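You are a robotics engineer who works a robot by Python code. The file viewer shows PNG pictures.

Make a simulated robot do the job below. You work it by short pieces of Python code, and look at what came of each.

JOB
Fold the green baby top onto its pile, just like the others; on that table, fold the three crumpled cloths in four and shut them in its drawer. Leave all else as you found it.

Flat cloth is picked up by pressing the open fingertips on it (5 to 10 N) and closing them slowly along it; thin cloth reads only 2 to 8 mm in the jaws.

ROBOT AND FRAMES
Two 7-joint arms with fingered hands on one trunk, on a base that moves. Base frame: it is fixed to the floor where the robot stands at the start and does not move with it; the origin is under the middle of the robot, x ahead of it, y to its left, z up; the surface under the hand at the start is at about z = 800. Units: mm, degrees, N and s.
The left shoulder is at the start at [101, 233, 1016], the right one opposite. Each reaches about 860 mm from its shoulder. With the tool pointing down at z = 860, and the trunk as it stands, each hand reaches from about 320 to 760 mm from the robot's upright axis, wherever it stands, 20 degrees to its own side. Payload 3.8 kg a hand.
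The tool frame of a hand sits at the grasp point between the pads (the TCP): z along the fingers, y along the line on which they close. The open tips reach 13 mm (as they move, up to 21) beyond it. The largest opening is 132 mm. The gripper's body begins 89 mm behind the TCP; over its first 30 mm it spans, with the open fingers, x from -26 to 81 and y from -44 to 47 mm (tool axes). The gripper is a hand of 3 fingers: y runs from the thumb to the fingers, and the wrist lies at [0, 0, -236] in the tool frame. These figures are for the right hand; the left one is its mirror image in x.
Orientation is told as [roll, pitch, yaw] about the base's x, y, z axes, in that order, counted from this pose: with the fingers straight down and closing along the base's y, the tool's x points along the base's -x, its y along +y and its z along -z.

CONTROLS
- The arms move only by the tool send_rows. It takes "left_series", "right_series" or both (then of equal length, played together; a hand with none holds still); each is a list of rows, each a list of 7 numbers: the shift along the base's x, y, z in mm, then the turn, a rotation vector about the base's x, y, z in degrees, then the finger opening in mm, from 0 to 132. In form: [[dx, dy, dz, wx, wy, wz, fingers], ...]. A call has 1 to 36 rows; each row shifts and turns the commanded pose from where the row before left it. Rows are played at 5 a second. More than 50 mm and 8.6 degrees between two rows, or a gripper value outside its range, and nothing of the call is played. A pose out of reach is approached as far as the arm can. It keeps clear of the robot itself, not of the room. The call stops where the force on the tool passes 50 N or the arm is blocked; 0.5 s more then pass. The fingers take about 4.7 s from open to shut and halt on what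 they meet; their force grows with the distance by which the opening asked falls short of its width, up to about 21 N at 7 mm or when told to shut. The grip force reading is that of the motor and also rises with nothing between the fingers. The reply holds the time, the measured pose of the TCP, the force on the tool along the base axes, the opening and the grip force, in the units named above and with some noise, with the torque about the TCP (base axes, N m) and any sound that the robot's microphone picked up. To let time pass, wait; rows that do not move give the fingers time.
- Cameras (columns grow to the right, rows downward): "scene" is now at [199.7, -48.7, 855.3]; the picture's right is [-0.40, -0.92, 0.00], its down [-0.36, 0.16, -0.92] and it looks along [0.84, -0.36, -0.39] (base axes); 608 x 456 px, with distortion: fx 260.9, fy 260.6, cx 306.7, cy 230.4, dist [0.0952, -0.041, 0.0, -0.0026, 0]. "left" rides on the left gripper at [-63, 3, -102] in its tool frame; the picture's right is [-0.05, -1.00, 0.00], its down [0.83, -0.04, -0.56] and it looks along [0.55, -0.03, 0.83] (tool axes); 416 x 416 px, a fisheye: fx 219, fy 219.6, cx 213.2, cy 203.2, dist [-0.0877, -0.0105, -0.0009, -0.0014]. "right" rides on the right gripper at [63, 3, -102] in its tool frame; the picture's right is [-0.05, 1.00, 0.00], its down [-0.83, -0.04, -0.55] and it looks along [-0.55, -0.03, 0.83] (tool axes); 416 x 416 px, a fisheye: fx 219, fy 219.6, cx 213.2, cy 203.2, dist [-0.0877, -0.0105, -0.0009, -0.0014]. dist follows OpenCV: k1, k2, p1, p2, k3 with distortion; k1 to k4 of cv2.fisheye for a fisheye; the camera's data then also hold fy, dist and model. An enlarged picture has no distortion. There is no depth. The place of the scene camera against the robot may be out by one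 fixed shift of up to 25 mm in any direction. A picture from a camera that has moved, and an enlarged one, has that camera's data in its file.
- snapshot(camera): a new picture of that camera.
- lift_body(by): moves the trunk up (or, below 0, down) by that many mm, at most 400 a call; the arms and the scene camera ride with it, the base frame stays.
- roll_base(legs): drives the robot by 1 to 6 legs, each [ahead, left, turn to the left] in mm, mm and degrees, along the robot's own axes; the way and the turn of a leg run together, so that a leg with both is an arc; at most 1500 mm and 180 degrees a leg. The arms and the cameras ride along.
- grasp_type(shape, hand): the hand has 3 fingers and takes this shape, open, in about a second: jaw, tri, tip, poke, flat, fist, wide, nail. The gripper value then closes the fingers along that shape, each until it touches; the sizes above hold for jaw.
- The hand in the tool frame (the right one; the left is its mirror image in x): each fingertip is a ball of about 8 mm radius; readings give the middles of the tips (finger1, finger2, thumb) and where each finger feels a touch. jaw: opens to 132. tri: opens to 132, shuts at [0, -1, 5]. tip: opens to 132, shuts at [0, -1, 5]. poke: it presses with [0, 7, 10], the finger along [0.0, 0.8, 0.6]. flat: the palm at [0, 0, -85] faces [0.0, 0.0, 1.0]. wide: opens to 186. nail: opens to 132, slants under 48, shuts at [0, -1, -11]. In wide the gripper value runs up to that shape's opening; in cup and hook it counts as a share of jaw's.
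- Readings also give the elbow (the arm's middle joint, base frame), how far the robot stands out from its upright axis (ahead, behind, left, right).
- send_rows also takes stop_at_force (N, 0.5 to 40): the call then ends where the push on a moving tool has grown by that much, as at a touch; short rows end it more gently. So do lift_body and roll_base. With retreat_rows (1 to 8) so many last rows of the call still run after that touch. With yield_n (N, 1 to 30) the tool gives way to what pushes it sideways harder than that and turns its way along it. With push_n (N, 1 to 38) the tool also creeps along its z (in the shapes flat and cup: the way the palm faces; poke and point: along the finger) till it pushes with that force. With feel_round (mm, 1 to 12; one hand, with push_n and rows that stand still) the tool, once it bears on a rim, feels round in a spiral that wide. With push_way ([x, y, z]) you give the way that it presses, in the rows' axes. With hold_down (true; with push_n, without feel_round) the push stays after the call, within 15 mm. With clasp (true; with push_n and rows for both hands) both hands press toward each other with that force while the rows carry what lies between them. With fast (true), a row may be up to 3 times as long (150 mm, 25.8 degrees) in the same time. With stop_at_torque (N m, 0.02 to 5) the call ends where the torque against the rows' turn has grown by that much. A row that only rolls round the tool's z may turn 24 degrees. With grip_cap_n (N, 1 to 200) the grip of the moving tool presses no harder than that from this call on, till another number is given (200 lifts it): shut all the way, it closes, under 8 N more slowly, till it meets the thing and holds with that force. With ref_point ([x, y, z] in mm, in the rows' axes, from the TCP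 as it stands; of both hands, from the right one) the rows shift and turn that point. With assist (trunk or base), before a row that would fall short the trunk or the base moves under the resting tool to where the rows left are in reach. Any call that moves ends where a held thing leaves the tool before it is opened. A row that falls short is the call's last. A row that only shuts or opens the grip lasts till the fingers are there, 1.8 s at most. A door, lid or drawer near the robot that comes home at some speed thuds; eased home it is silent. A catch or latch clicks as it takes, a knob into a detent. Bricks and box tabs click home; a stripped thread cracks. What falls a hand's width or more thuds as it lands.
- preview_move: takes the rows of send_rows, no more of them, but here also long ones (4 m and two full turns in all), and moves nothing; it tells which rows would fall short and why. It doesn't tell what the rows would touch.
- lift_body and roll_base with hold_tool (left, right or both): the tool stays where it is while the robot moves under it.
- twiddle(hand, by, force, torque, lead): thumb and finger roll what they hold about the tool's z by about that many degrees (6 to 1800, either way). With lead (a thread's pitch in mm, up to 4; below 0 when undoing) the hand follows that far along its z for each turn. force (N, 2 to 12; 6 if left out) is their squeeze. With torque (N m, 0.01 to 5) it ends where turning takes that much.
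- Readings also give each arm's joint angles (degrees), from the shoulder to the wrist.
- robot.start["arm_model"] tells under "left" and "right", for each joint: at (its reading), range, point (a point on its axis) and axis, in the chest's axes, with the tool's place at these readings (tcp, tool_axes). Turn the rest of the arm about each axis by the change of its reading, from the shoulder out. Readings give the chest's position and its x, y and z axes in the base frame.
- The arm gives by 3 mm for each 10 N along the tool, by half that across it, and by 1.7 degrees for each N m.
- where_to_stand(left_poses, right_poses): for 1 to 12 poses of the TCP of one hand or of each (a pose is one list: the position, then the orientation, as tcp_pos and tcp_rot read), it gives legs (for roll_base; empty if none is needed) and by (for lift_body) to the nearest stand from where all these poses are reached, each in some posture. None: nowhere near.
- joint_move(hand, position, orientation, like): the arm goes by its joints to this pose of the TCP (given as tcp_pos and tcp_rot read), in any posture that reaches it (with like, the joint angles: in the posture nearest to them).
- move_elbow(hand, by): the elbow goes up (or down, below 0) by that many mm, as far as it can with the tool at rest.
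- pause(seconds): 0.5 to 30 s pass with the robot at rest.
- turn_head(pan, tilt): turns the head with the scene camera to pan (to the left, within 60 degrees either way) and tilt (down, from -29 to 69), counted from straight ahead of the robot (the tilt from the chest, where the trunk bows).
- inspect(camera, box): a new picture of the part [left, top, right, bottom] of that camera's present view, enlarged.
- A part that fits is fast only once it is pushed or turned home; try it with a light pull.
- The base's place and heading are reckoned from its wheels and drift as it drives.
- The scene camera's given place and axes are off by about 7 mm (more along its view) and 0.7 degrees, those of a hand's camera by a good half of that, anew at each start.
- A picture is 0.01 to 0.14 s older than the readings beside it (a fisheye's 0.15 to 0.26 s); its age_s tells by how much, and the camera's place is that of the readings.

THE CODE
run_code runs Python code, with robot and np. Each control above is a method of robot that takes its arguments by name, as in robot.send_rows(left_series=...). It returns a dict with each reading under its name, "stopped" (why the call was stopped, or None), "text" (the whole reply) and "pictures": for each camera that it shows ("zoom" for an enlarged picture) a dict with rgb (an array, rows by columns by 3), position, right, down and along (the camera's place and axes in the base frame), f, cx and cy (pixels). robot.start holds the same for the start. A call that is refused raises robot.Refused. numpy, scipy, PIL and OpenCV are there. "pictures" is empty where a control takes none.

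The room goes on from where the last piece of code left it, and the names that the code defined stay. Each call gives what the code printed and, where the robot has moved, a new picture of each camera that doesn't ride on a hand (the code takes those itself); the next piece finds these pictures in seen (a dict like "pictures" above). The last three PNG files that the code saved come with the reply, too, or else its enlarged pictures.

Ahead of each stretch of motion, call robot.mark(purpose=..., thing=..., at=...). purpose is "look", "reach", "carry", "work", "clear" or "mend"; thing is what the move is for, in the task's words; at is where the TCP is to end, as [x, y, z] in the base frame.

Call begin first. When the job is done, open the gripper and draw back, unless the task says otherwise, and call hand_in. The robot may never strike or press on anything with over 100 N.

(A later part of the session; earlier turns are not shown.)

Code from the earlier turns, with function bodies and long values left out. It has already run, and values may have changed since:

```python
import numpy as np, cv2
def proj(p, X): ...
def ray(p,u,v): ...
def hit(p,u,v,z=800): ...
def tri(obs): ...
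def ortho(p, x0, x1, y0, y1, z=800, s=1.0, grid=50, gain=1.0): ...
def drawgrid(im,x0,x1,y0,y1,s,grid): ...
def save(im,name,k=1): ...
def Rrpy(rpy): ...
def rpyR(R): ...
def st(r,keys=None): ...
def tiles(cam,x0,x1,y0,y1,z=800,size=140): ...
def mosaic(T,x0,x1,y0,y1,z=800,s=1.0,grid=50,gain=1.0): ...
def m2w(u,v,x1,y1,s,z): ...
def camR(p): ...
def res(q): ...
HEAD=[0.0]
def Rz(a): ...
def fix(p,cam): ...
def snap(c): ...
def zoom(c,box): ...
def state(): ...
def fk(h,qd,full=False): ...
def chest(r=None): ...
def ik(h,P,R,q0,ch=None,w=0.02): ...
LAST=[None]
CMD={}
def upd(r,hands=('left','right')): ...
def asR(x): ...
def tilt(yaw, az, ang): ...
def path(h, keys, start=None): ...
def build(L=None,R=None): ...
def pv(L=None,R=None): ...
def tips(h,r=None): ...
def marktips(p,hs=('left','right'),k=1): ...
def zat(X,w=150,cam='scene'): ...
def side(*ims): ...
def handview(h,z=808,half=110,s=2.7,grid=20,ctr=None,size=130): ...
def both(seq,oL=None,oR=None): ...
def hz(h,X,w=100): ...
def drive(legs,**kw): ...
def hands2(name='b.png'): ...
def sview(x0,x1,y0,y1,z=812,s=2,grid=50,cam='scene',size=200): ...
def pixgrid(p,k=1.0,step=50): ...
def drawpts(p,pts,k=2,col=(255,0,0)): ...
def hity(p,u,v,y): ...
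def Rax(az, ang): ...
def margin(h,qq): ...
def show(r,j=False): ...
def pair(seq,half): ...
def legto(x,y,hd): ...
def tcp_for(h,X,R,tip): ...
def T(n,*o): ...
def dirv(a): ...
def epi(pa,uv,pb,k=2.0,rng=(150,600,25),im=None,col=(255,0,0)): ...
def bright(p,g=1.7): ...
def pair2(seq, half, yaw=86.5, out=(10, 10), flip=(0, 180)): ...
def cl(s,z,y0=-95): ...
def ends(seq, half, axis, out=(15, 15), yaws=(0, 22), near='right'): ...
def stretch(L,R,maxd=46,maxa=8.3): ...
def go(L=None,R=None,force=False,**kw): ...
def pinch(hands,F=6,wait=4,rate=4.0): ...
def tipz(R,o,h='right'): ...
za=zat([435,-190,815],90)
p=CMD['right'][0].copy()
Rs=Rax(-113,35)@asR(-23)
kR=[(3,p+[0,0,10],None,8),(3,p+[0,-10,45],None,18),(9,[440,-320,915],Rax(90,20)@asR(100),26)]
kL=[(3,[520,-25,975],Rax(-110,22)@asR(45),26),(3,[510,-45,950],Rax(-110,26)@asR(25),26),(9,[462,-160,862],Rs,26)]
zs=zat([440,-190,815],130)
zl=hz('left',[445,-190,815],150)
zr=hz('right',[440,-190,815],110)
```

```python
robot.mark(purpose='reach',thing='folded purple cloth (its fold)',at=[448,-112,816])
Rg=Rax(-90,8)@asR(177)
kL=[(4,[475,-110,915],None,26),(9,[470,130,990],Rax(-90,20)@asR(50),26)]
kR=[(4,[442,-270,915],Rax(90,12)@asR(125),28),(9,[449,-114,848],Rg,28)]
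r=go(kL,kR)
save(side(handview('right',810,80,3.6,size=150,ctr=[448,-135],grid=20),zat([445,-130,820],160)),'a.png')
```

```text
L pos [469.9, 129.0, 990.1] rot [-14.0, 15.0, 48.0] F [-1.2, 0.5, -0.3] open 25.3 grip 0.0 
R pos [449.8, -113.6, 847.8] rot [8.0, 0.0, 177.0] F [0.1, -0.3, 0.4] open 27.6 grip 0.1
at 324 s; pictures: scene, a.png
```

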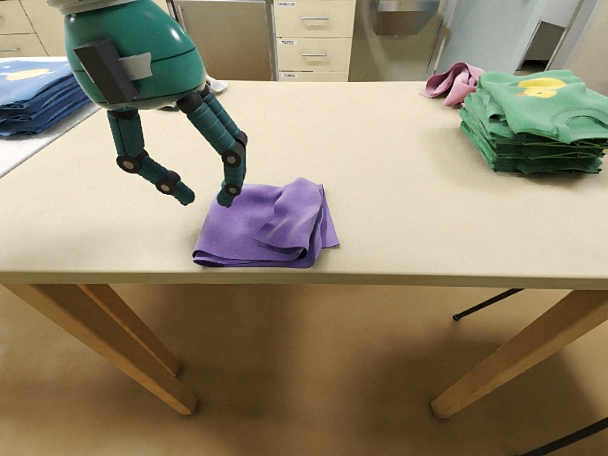

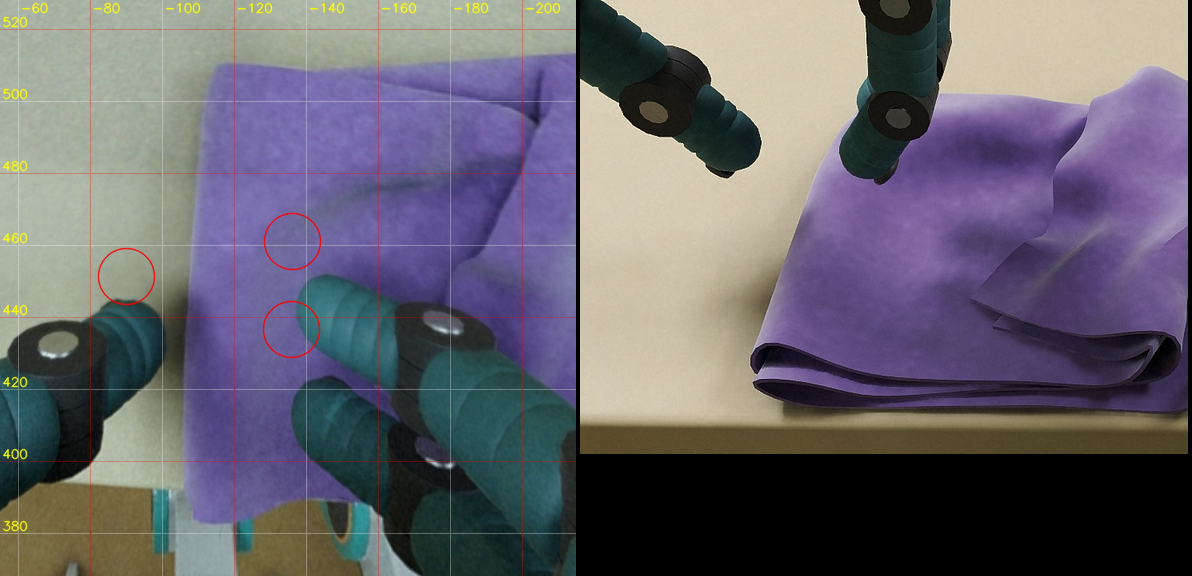

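```python
robot.mark(purpose='work',thing='folded purple cloth (pinch its fold)',at=[447,-119,816])
go(None,[(4,[447,-119,823],None,28)],quiet=True)
r=pinch(['right'],F=5,wait=3)
za=zat([445,-130,820],130)
robot.mark(purpose='carry',thing='folded purple cloth',at=[930,-390,825])
r=go(None,[(4,[452,-135,880],175,0),(5,[470,-170,975],160,0),(8,[520,-230,1030],100,0)])
save(side(za,zat([520,-230,930],300)),'a.png'); save(side(snap('left'),bright(snap('right'),1.4)),'b.png',1.4)
```

```text
L pos [469.6, 129.2, 989.9] rot [-14.0, 15.0, 48.0] F [-0.7, 0.6, -0.2] open 25.3 grip 0.1 
R pos [447.1, -119.3, 815.5] rot [8.0, 0.0, 177.0] F [-0.1, -1.1, 3.9] open 8.7 grip 21.1 
L pos [469.8, 129.3, 990.1] rot [-14.0, 15.0, 48.0] F [-0.8, 0.7, -0.7] open 25.3 grip 0.0 
R pos [519.7, -229.9, 1028.7] rot [-0.0, -0.0, 100.0] F [0.1, 0.2, 0.0] open 8.0 grip 20.8
at 333 s; pictures: scene, a.png, b.png
```

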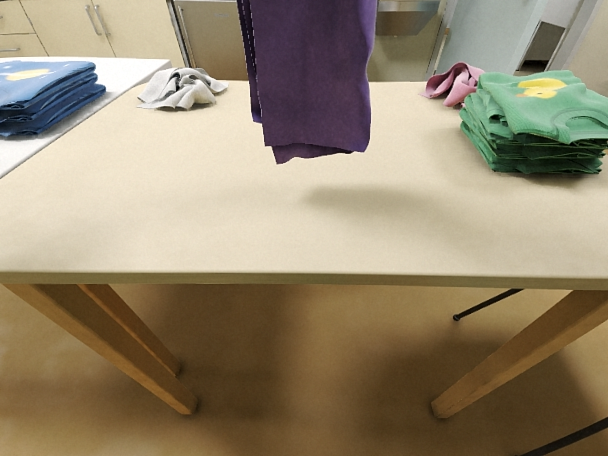

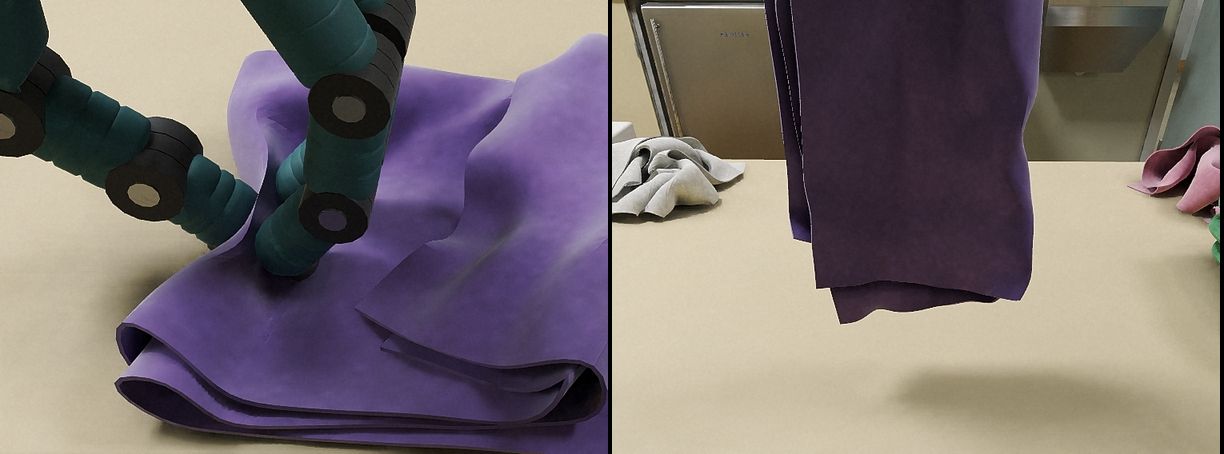

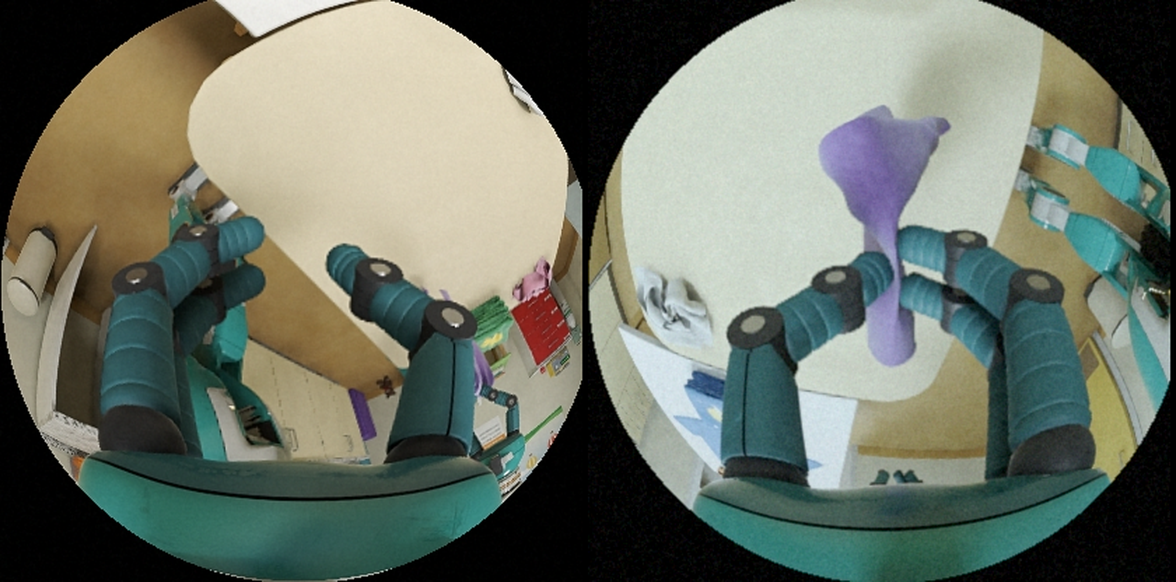

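```python
kR=[(7,[340,-340,1005],88,0),(4,[325,-345,900],86.5,0),(4,[400,-350,850],86.5,0),(7,[585,-365,830],86.5,0)]
r=go(None,kR)
save(side(zat([500,-360,815],220),handview('right',808,110,2.1,ctr=[510,-360])),'a.png')
```

```text
L pos [469.8, 129.3, 990.0] rot [-14.0, 15.0, 48.0] F [-0.8, 0.2, -0.8] open 25.3 grip 0.0 
R pos [584.7, -365.2, 829.1] rot [0.0, 0.0, 86.0] F [-0.1, 0.0, 0.1] open 8.0 grip 20.7
at 339 s; pictures: scene, a.png
```

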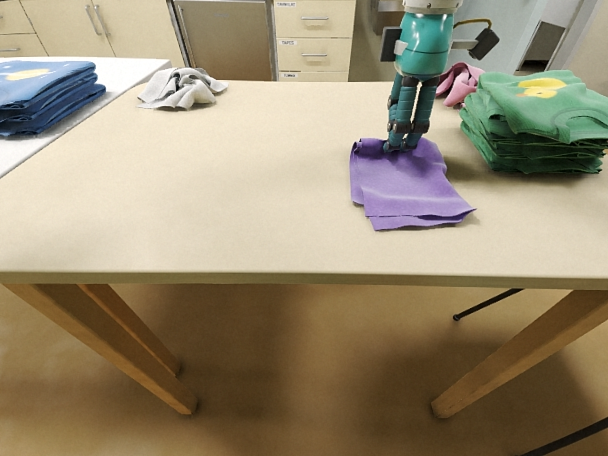

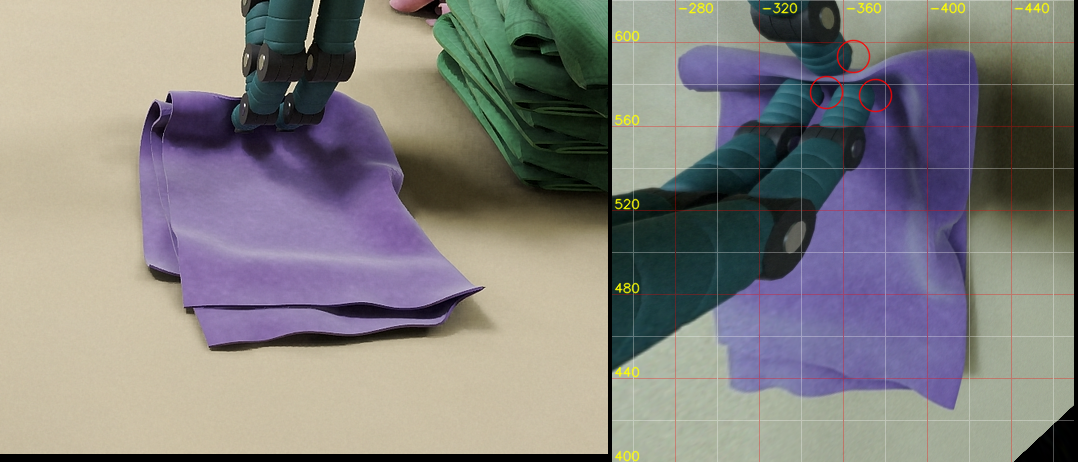

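```python
r=drive([legto(200,-240,-3.5)])
p=CMD['right'][0].copy()
kR=[(6,[890,-402,829],Rax(-3,27)@asR(86.5),0)]
pv(None,kR)
save(side(zat([720,-380,815],200),handview('right',808,110,2.1,ctr=[710,-380])),'a.png')
```

```text
L pos [663.3, 104.4, 990.5] rot [-13.0, 15.0, 48.0] F [-0.8, 0.6, -0.4] open 25.3 grip 0.1 
R pos [778.6, -390.6, 829.5] rot [0.0, 0.0, 86.0] F [0.3, -0.1, -0.2] open 8.0 grip 21.3 
base [198.2, -244.5, -3.9] [640.0, 280.0, 600.0, 330.0]
right_series 6 max step 22.8 4.5
every row is in reach
right fingertips at the last pose, as now bent (base frame): [[883.0, -414.0, 821.0], [885.0, -390.0, 821.0], [898.0, -403.0, 831.0]]
at 341 s; pictures: scene, a.png
```

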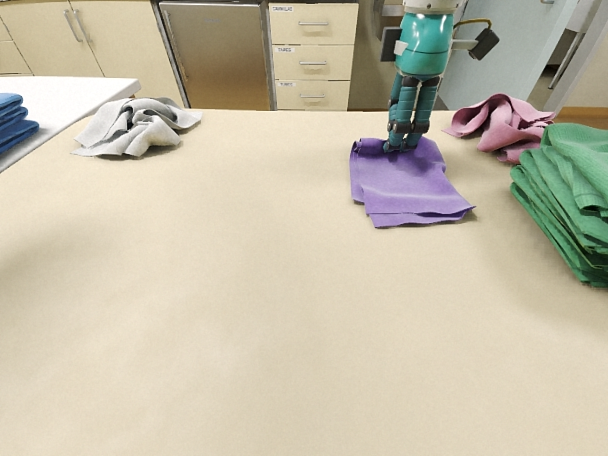

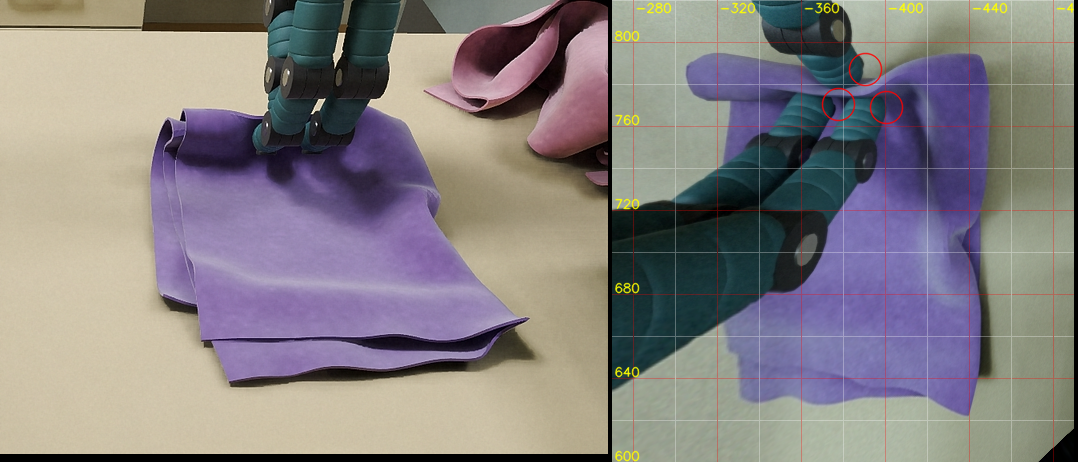

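```python
kR=[(7,[880,-403,831],Rax(-3,24)@asR(86.5),0),(4,[892,-404,834],Rax(-3,27)@asR(86.5),20),(3,[915,-405,842],Rax(-3,33)@asR(86.5),22),(6,[830,-400,925],Rax(-3,20)@asR(86.5),30)]
r=go(None,kR)
save(side(zat([820,-390,815],140),handview('right',808,120,2.3,ctr=[820,-390])),'a.png')
```

```text
L pos [663.7, 104.4, 989.9] rot [-13.0, 15.0, 48.0] F [-0.5, 0.5, -0.7] open 25.3 grip 0.0 
R pos [830.4, -400.8, 924.9] rot [-20.0, 0.0, 87.0] F [-0.1, 0.3, 0.6] open 29.4 grip 0.0
at 345 s; pictures: scene, a.png
```

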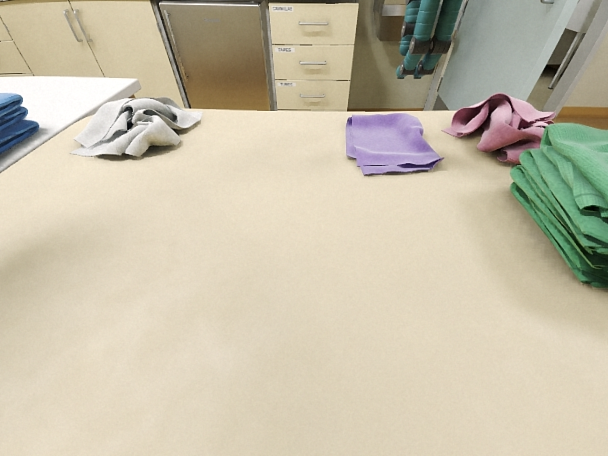

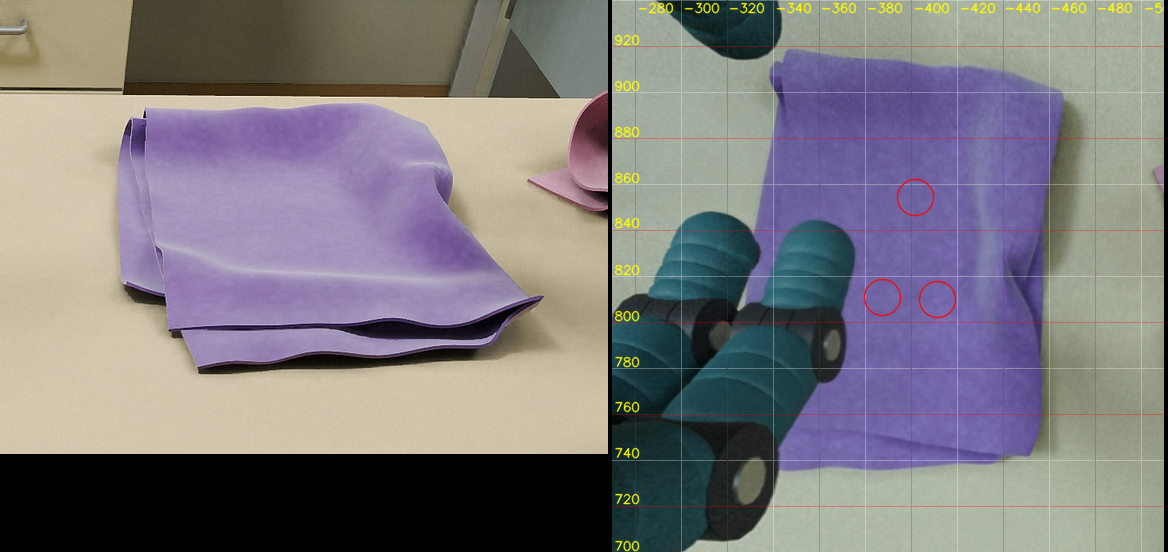

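```python
def rb(x,y,z):  # robot frame -> world
    bx,by,bh=LAST[0]['robot x, y, heading']; return Rz(bh)@np.array([x,y,z],float)+[bx,by,0]
robot.mark(purpose='clear',thing='hands in, to walk round the table',at=rb(380,-200,1080).tolist())
h0=HEAD[0]
r=go([(10,rb(380,200,1080),asR(h0+90),30)],[(10,rb(380,-200,1080),asR(h0+90),30)],j=True); print(r['stands out'])
robot.mark(purpose='look',thing='the way round the table')
r=robot.turn_head(pan=-60,tilt=25); upd(r,[])
ps=snap('scene'); pl=snap('left'); pr=snap('right'); PW=[ps,pl,pr]
save(ps,'a.png',1.6); save(side(pl,bright(pr,1.4)),'b.png',1.5)
```

```text
L pos [590.9, -70.8, 1080.3] rot [-0.0, 0.0, 86.0] F [-0.8, 0.9, -0.4] open 28.3 grip 0.0 q [93, 70, -61, 117, -74, 98, 69]
R pos [563.7, -469.1, 1079.6] rot [0.0, -0.0, 86.0] F [0.2, 0.2, -0.1] open 29.4 grip 0.0 q [92, 72, -60, 117, -74, 98, 69]
[440.0, 280.0, 520.0, 530.0]
at 349 s; pictures: scene, a.png, b.png
```

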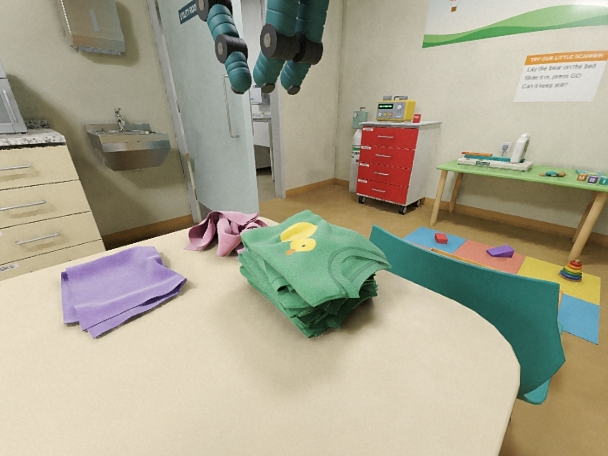

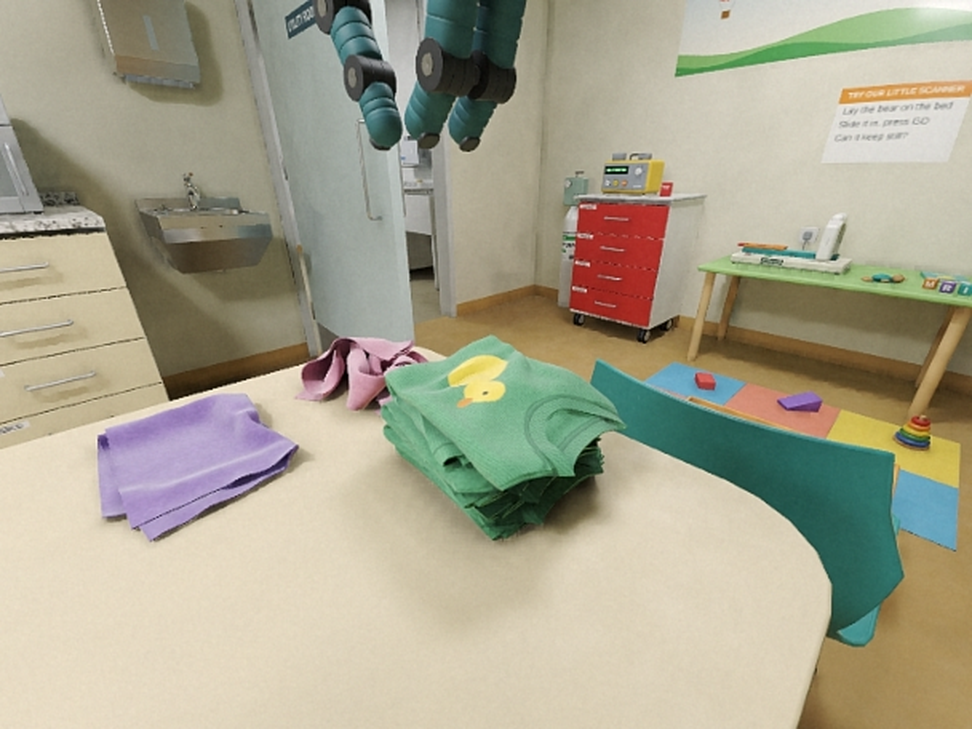

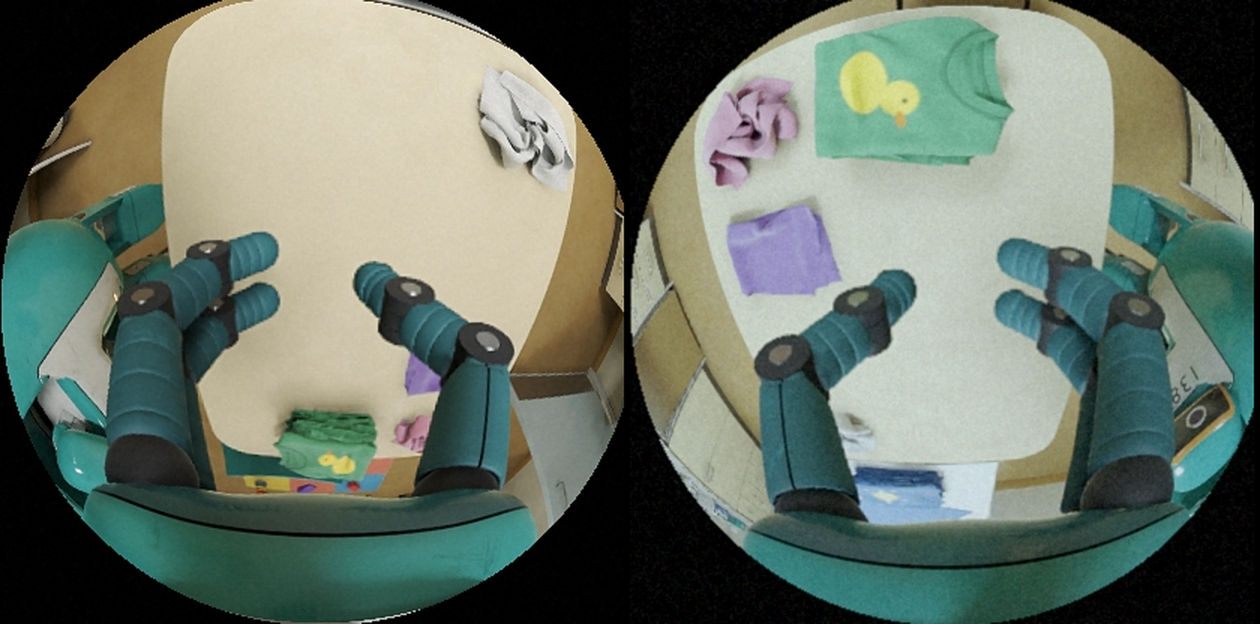

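```python
import inspect as _i
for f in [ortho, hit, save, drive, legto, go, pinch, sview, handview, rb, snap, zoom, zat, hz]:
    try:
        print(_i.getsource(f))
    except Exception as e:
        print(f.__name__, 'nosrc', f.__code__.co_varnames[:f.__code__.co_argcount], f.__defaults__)
print(LAST.keys() if isinstance(LAST,dict) else type(LAST))
save(PW[0]['rgb'],'a.png',2)
```

```text
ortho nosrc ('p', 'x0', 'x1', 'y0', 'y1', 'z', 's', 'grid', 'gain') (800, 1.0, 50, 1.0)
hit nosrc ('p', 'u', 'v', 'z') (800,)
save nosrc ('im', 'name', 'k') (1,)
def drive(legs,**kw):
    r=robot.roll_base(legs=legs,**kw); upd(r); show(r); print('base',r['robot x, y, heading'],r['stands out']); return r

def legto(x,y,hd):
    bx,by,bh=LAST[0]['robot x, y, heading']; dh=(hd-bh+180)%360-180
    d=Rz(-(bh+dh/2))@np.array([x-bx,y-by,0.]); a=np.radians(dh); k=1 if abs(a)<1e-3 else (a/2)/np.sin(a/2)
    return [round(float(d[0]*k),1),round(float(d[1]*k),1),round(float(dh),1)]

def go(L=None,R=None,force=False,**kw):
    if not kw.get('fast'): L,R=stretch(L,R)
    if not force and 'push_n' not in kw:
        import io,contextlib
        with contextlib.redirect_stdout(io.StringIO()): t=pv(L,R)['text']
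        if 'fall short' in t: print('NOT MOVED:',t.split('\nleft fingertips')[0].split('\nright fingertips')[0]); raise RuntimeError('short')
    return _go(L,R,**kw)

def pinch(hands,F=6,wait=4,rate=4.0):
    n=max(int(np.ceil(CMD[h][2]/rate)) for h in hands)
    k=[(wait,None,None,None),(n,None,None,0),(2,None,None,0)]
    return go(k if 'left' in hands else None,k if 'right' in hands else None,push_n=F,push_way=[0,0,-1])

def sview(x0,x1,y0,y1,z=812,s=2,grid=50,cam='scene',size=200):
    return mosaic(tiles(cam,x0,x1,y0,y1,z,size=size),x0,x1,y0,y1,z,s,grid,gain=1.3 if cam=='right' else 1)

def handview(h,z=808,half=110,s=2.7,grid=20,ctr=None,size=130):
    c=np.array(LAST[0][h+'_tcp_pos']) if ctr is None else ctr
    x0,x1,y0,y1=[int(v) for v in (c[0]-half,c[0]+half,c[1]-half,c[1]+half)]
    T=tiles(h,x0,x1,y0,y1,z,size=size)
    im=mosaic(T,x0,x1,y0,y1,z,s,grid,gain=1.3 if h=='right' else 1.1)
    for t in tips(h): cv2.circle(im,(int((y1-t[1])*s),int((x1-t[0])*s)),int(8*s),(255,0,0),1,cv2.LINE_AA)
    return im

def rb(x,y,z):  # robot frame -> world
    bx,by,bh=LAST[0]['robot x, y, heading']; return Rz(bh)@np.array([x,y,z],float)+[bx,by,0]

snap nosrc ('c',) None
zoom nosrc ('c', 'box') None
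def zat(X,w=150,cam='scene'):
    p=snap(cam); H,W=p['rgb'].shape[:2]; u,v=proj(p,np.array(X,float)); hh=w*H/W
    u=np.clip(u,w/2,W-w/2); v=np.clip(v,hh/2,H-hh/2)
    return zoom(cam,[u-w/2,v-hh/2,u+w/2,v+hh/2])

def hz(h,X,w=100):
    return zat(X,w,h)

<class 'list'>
at 349 s; pictures: a.png
```

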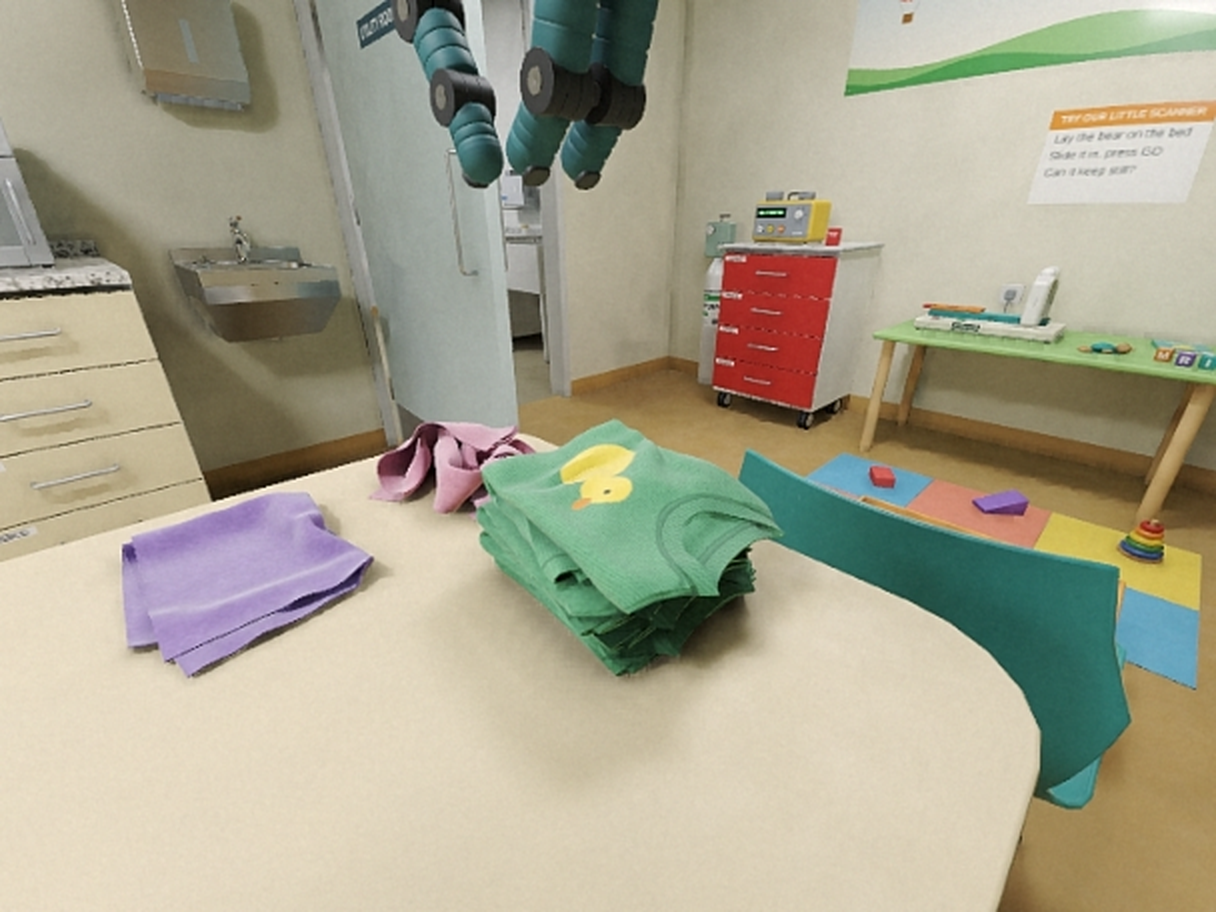

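```python
pl=snap('left'); pr=snap('right')
save(np.hstack([pl['rgb'],pr['rgb']]),'a.png',2)
for p in (PW[0],pl,pr): print(np.round(p['position']),np.round(p['along'],2),np.round(p['right'],2))
print(LAST[0]['text'])
```

```text
[ 393. -317. 1058.] [ 0.59 -0.69 -0.42] [-0.76 -0.65  0.  ]
[ 591.   -9. 1184.] [-0.   -0.56 -0.83] [ 1.   -0.01  0.  ]
[ 558. -530. 1180.] [ 0.07  0.55 -0.83] [-0.99  0.13  0.  ]
clock: 349.2
left_tcp_pos: [590.9, -70.6, 1080.3]
left_tcp_rot: [-0.1, 0.1, 86.2]
left_wrist_force: [-0.9, 1.1, -0.2]
left_torque: [-0.19, -0.18, 0.0]
left_opening: 28.3
left_finger_force: 0.0
left_shape: jaw
left_fingertips: [[-12.3, 23.0, 5.9], [12.7, 23.1, 5.0], [-0.3, -24.5, 3.7]]
left_joint angles: [92.6, 69.8, -61.2, 116.6, -73.7, 97.9, 69.0]
left_elbow: [476.9, 201.9, 1266.9]
right_tcp_pos: [564.0, -468.8, 1079.3]
right_tcp_rot: [0.1, -0.1, 86.0]
right_wrist_force: [-0.1, 0.0, 0.0]
right_torque: [0.01, -0.02, 0.0]
right_opening: 29.4
right_finger_force: 0.0
right_shape: jaw
right_fingertips: [[11.9, 23.2, 5.1], [-11.9, 23.6, 4.4], [-0.1, -23.7, 4.6]]
right_joint angles: [91.5, 71.6, -60.3, 117.2, -73.5, 98.2, 68.6]
right_elbow: [413.1, -721.9, 1265.1]
trunk travel left (down, up): [-482.0, 0.0]
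robot x, y, heading: [198.4, -244.5, -3.9]
stands out: [440.0, 280.0, 520.0, 530.0]
chest position: [181.7, -240.4, 1183.7]
chest axes: [[0.991, -0.0601, -0.1198], [0.0605, 0.9982, 0.0], [0.1195, -0.0072, 0.9928]]
head pan, tilt: [-45.8, 25.1]
cut short: leg 1
at 349 s; pictures: a.png
```

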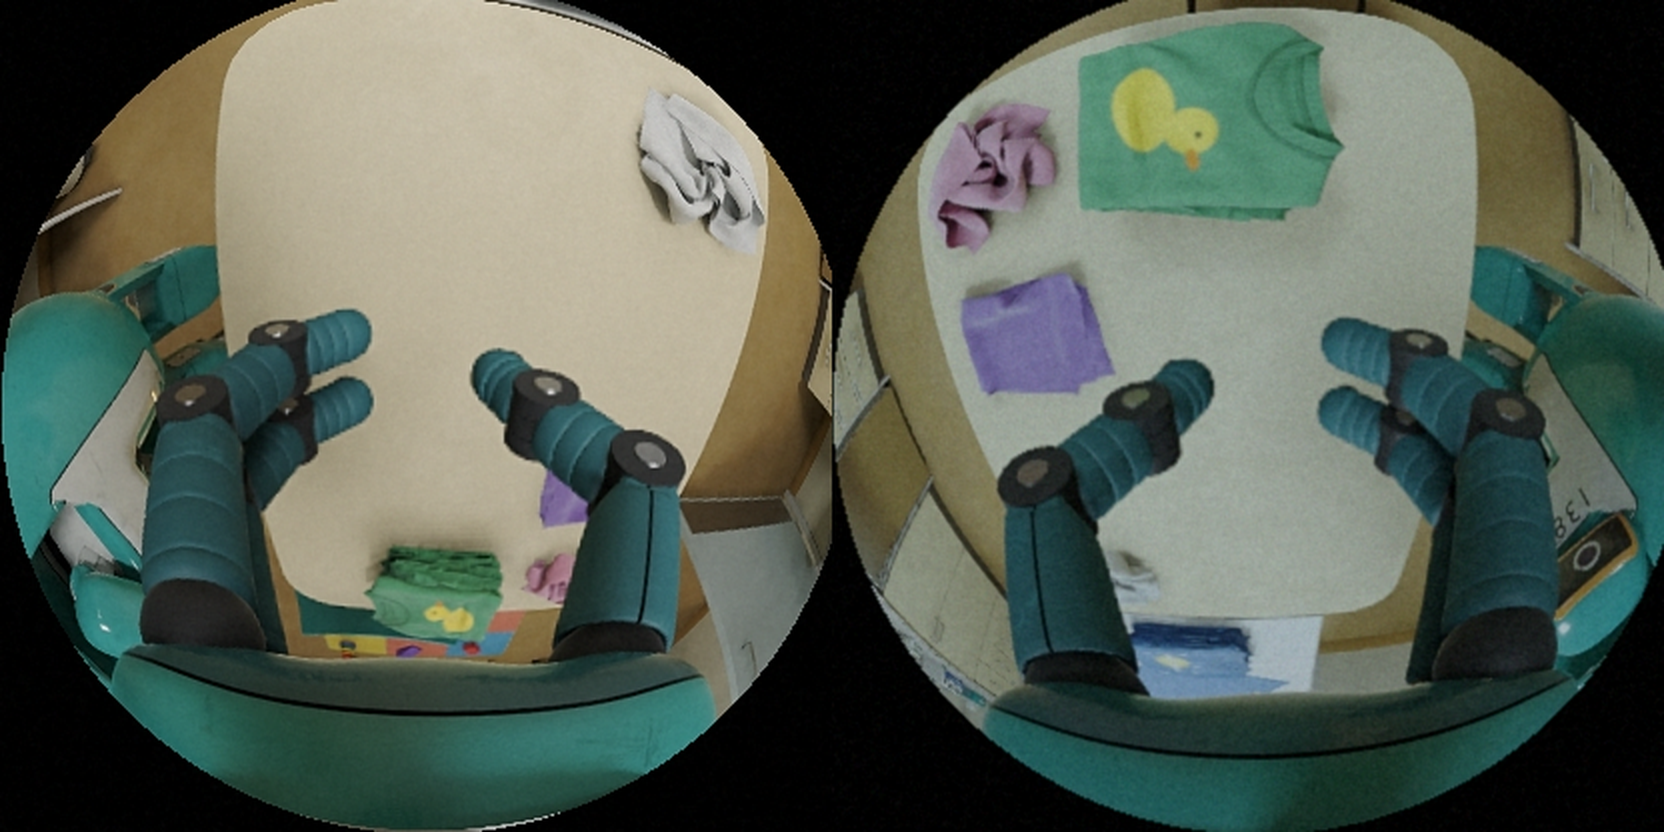

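```python
p=snap('scene')
im=ortho(p,-600,3000,-3400,200,z=0,s=0.3,grid=500)
save(im,'a.png',1)
z=zoom('scene',[340,190,608,391])
save(z['rgb'],'b.png',1)
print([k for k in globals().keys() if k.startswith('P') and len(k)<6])
```

```text
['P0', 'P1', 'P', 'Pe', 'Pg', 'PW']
at 349 s; pictures: a.png, b.png
```

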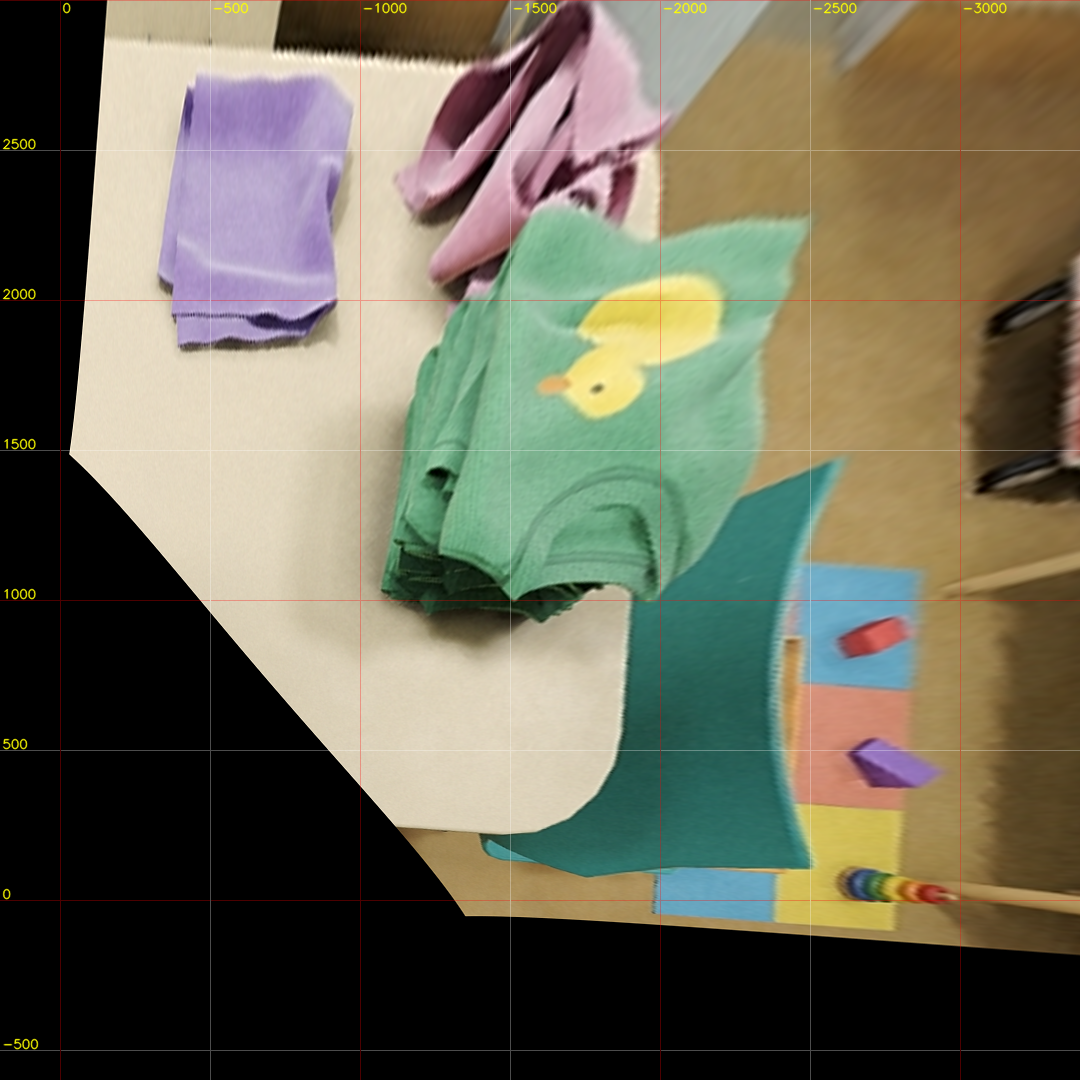

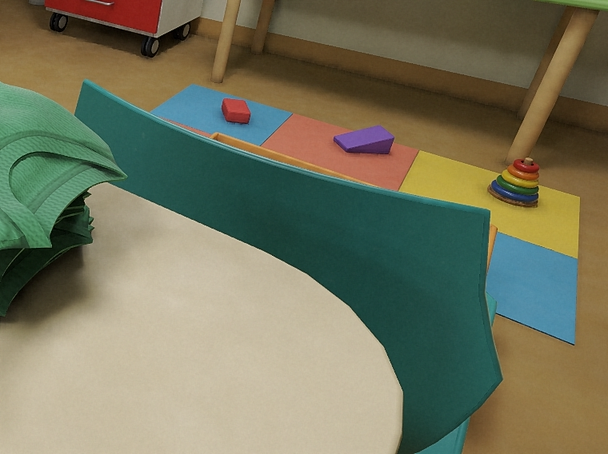

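```python
a=zoom('right',[300,40,416,200]); b=zoom('left',[0,40,120,200])
save(np.hstack([a['rgb'],b['rgb']]) if a['rgb'].shape[0]==b['rgb'].shape[0] else a['rgb'],'a.png',1.5)
im1=ortho(pr,-1500,500,-1500,1500,z=0,s=0.3,grid=250,gain=1.3)
im2=ortho(pl,-1500,500,-2500,500,z=0,s=0.3,grid=250,gain=1.1)
save(np.vstack([im1,im2]),'b.png',1)
for k in ['P0','P1','P','Pe','Pg']:
    v=globals()[k]; print(k,type(v), (v.keys() if isinstance(v,dict) else np.shape(v)))
save(robot.start['pictures']['scene']['rgb'],'c.png',2)
```

```text
P0 <class 'dict'> dict_keys(['right', 'left', 'scene'])
P1 <class 'dict'> dict_keys(['right', 'left', 'scene'])
P <class 'numpy.ndarray'> (3,)
Pe <class 'numpy.ndarray'> (3,)
Pg <class 'numpy.ndarray'> (3,)
at 349 s; pictures: a.png, b.png, c.png
```

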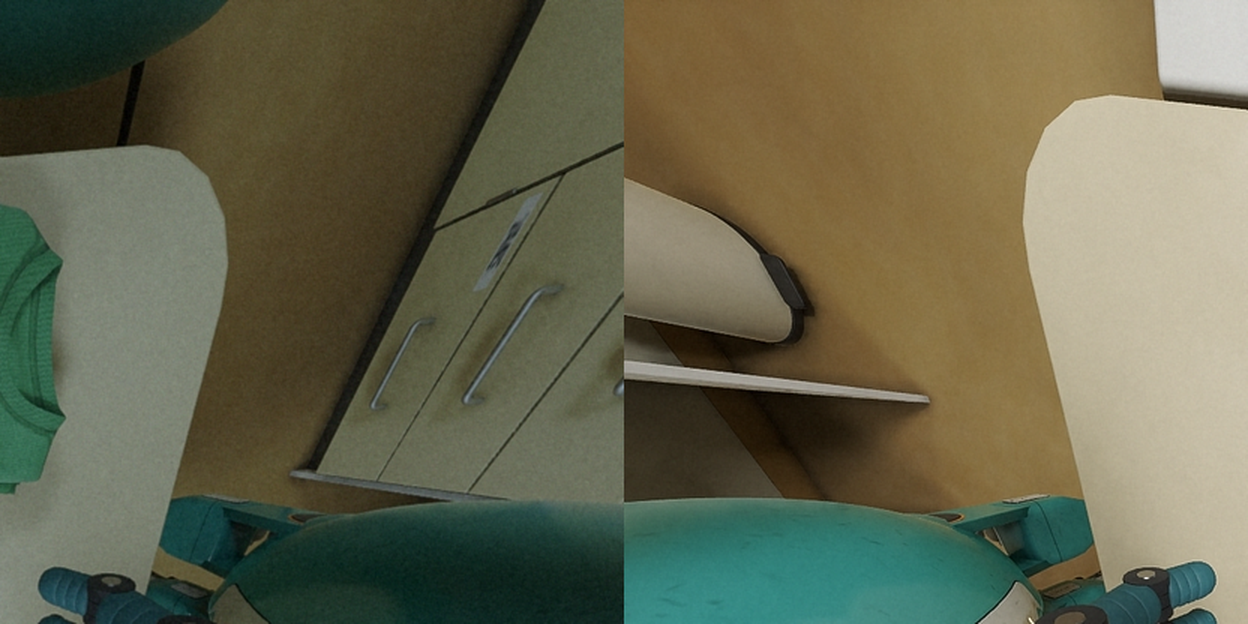

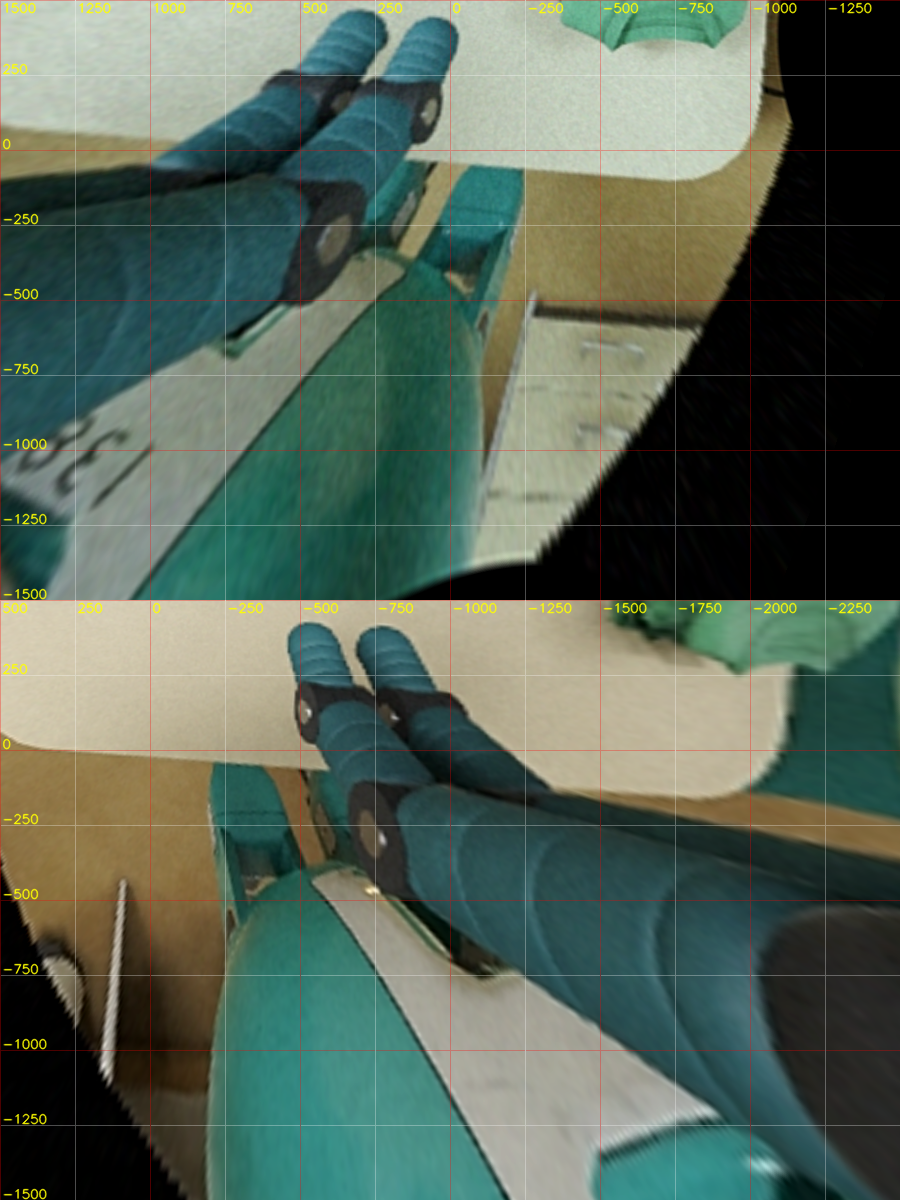

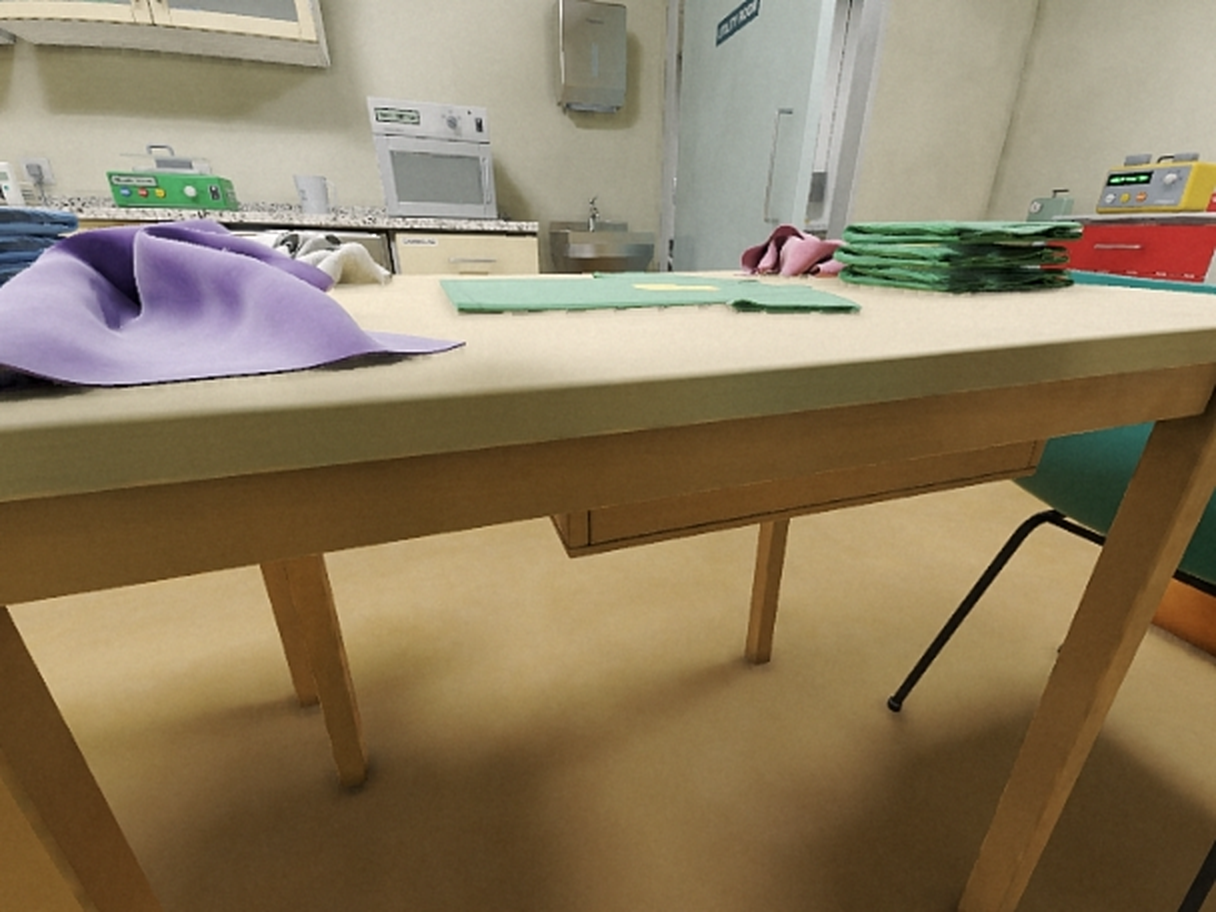

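```python
p0=robot.start['pictures']['scene']
print(hit(p0,578,311,0), hit(p0,607,327,0), hit(p0,447,355,0))
for zz in (300,400,500): print(zz,hit(PW[0],433,249,zz),hit(PW[0],561,291,zz))
robot.mark(purpose='look',thing='way round the table to its drawer',at=list(LAST[0]['right_tcp_pos']))
r=robot.turn_head(pan=60,tilt=20); upd(r); print(r['head pan, tilt'])
PL=snap('scene')
save(PL['rgb'],'a.png',2)
z=zoom('right',[110,290,310,400]); save(z['rgb'],'b.png',1.5)
```

```text
[  644.91545723 -1635.41569275     0.        ] [  534.8654288  -1622.86325545     0.        ] [ 693.05746499 -855.32749802    0.        ]
300 [  725.16402759 -1846.50418701   300.        ] [  178.98667506 -1814.71132574   300.        ]
400 [  681.38961289 -1644.78152507   400.        ] [  207.23881351 -1617.18131332   400.        ]
500 [  637.61519819 -1443.05886313   500.        ] [  235.49095196 -1419.6513009    500.        ]
[45.9, 20.1]
at 351 s; pictures: scene, a.png, b.png
```

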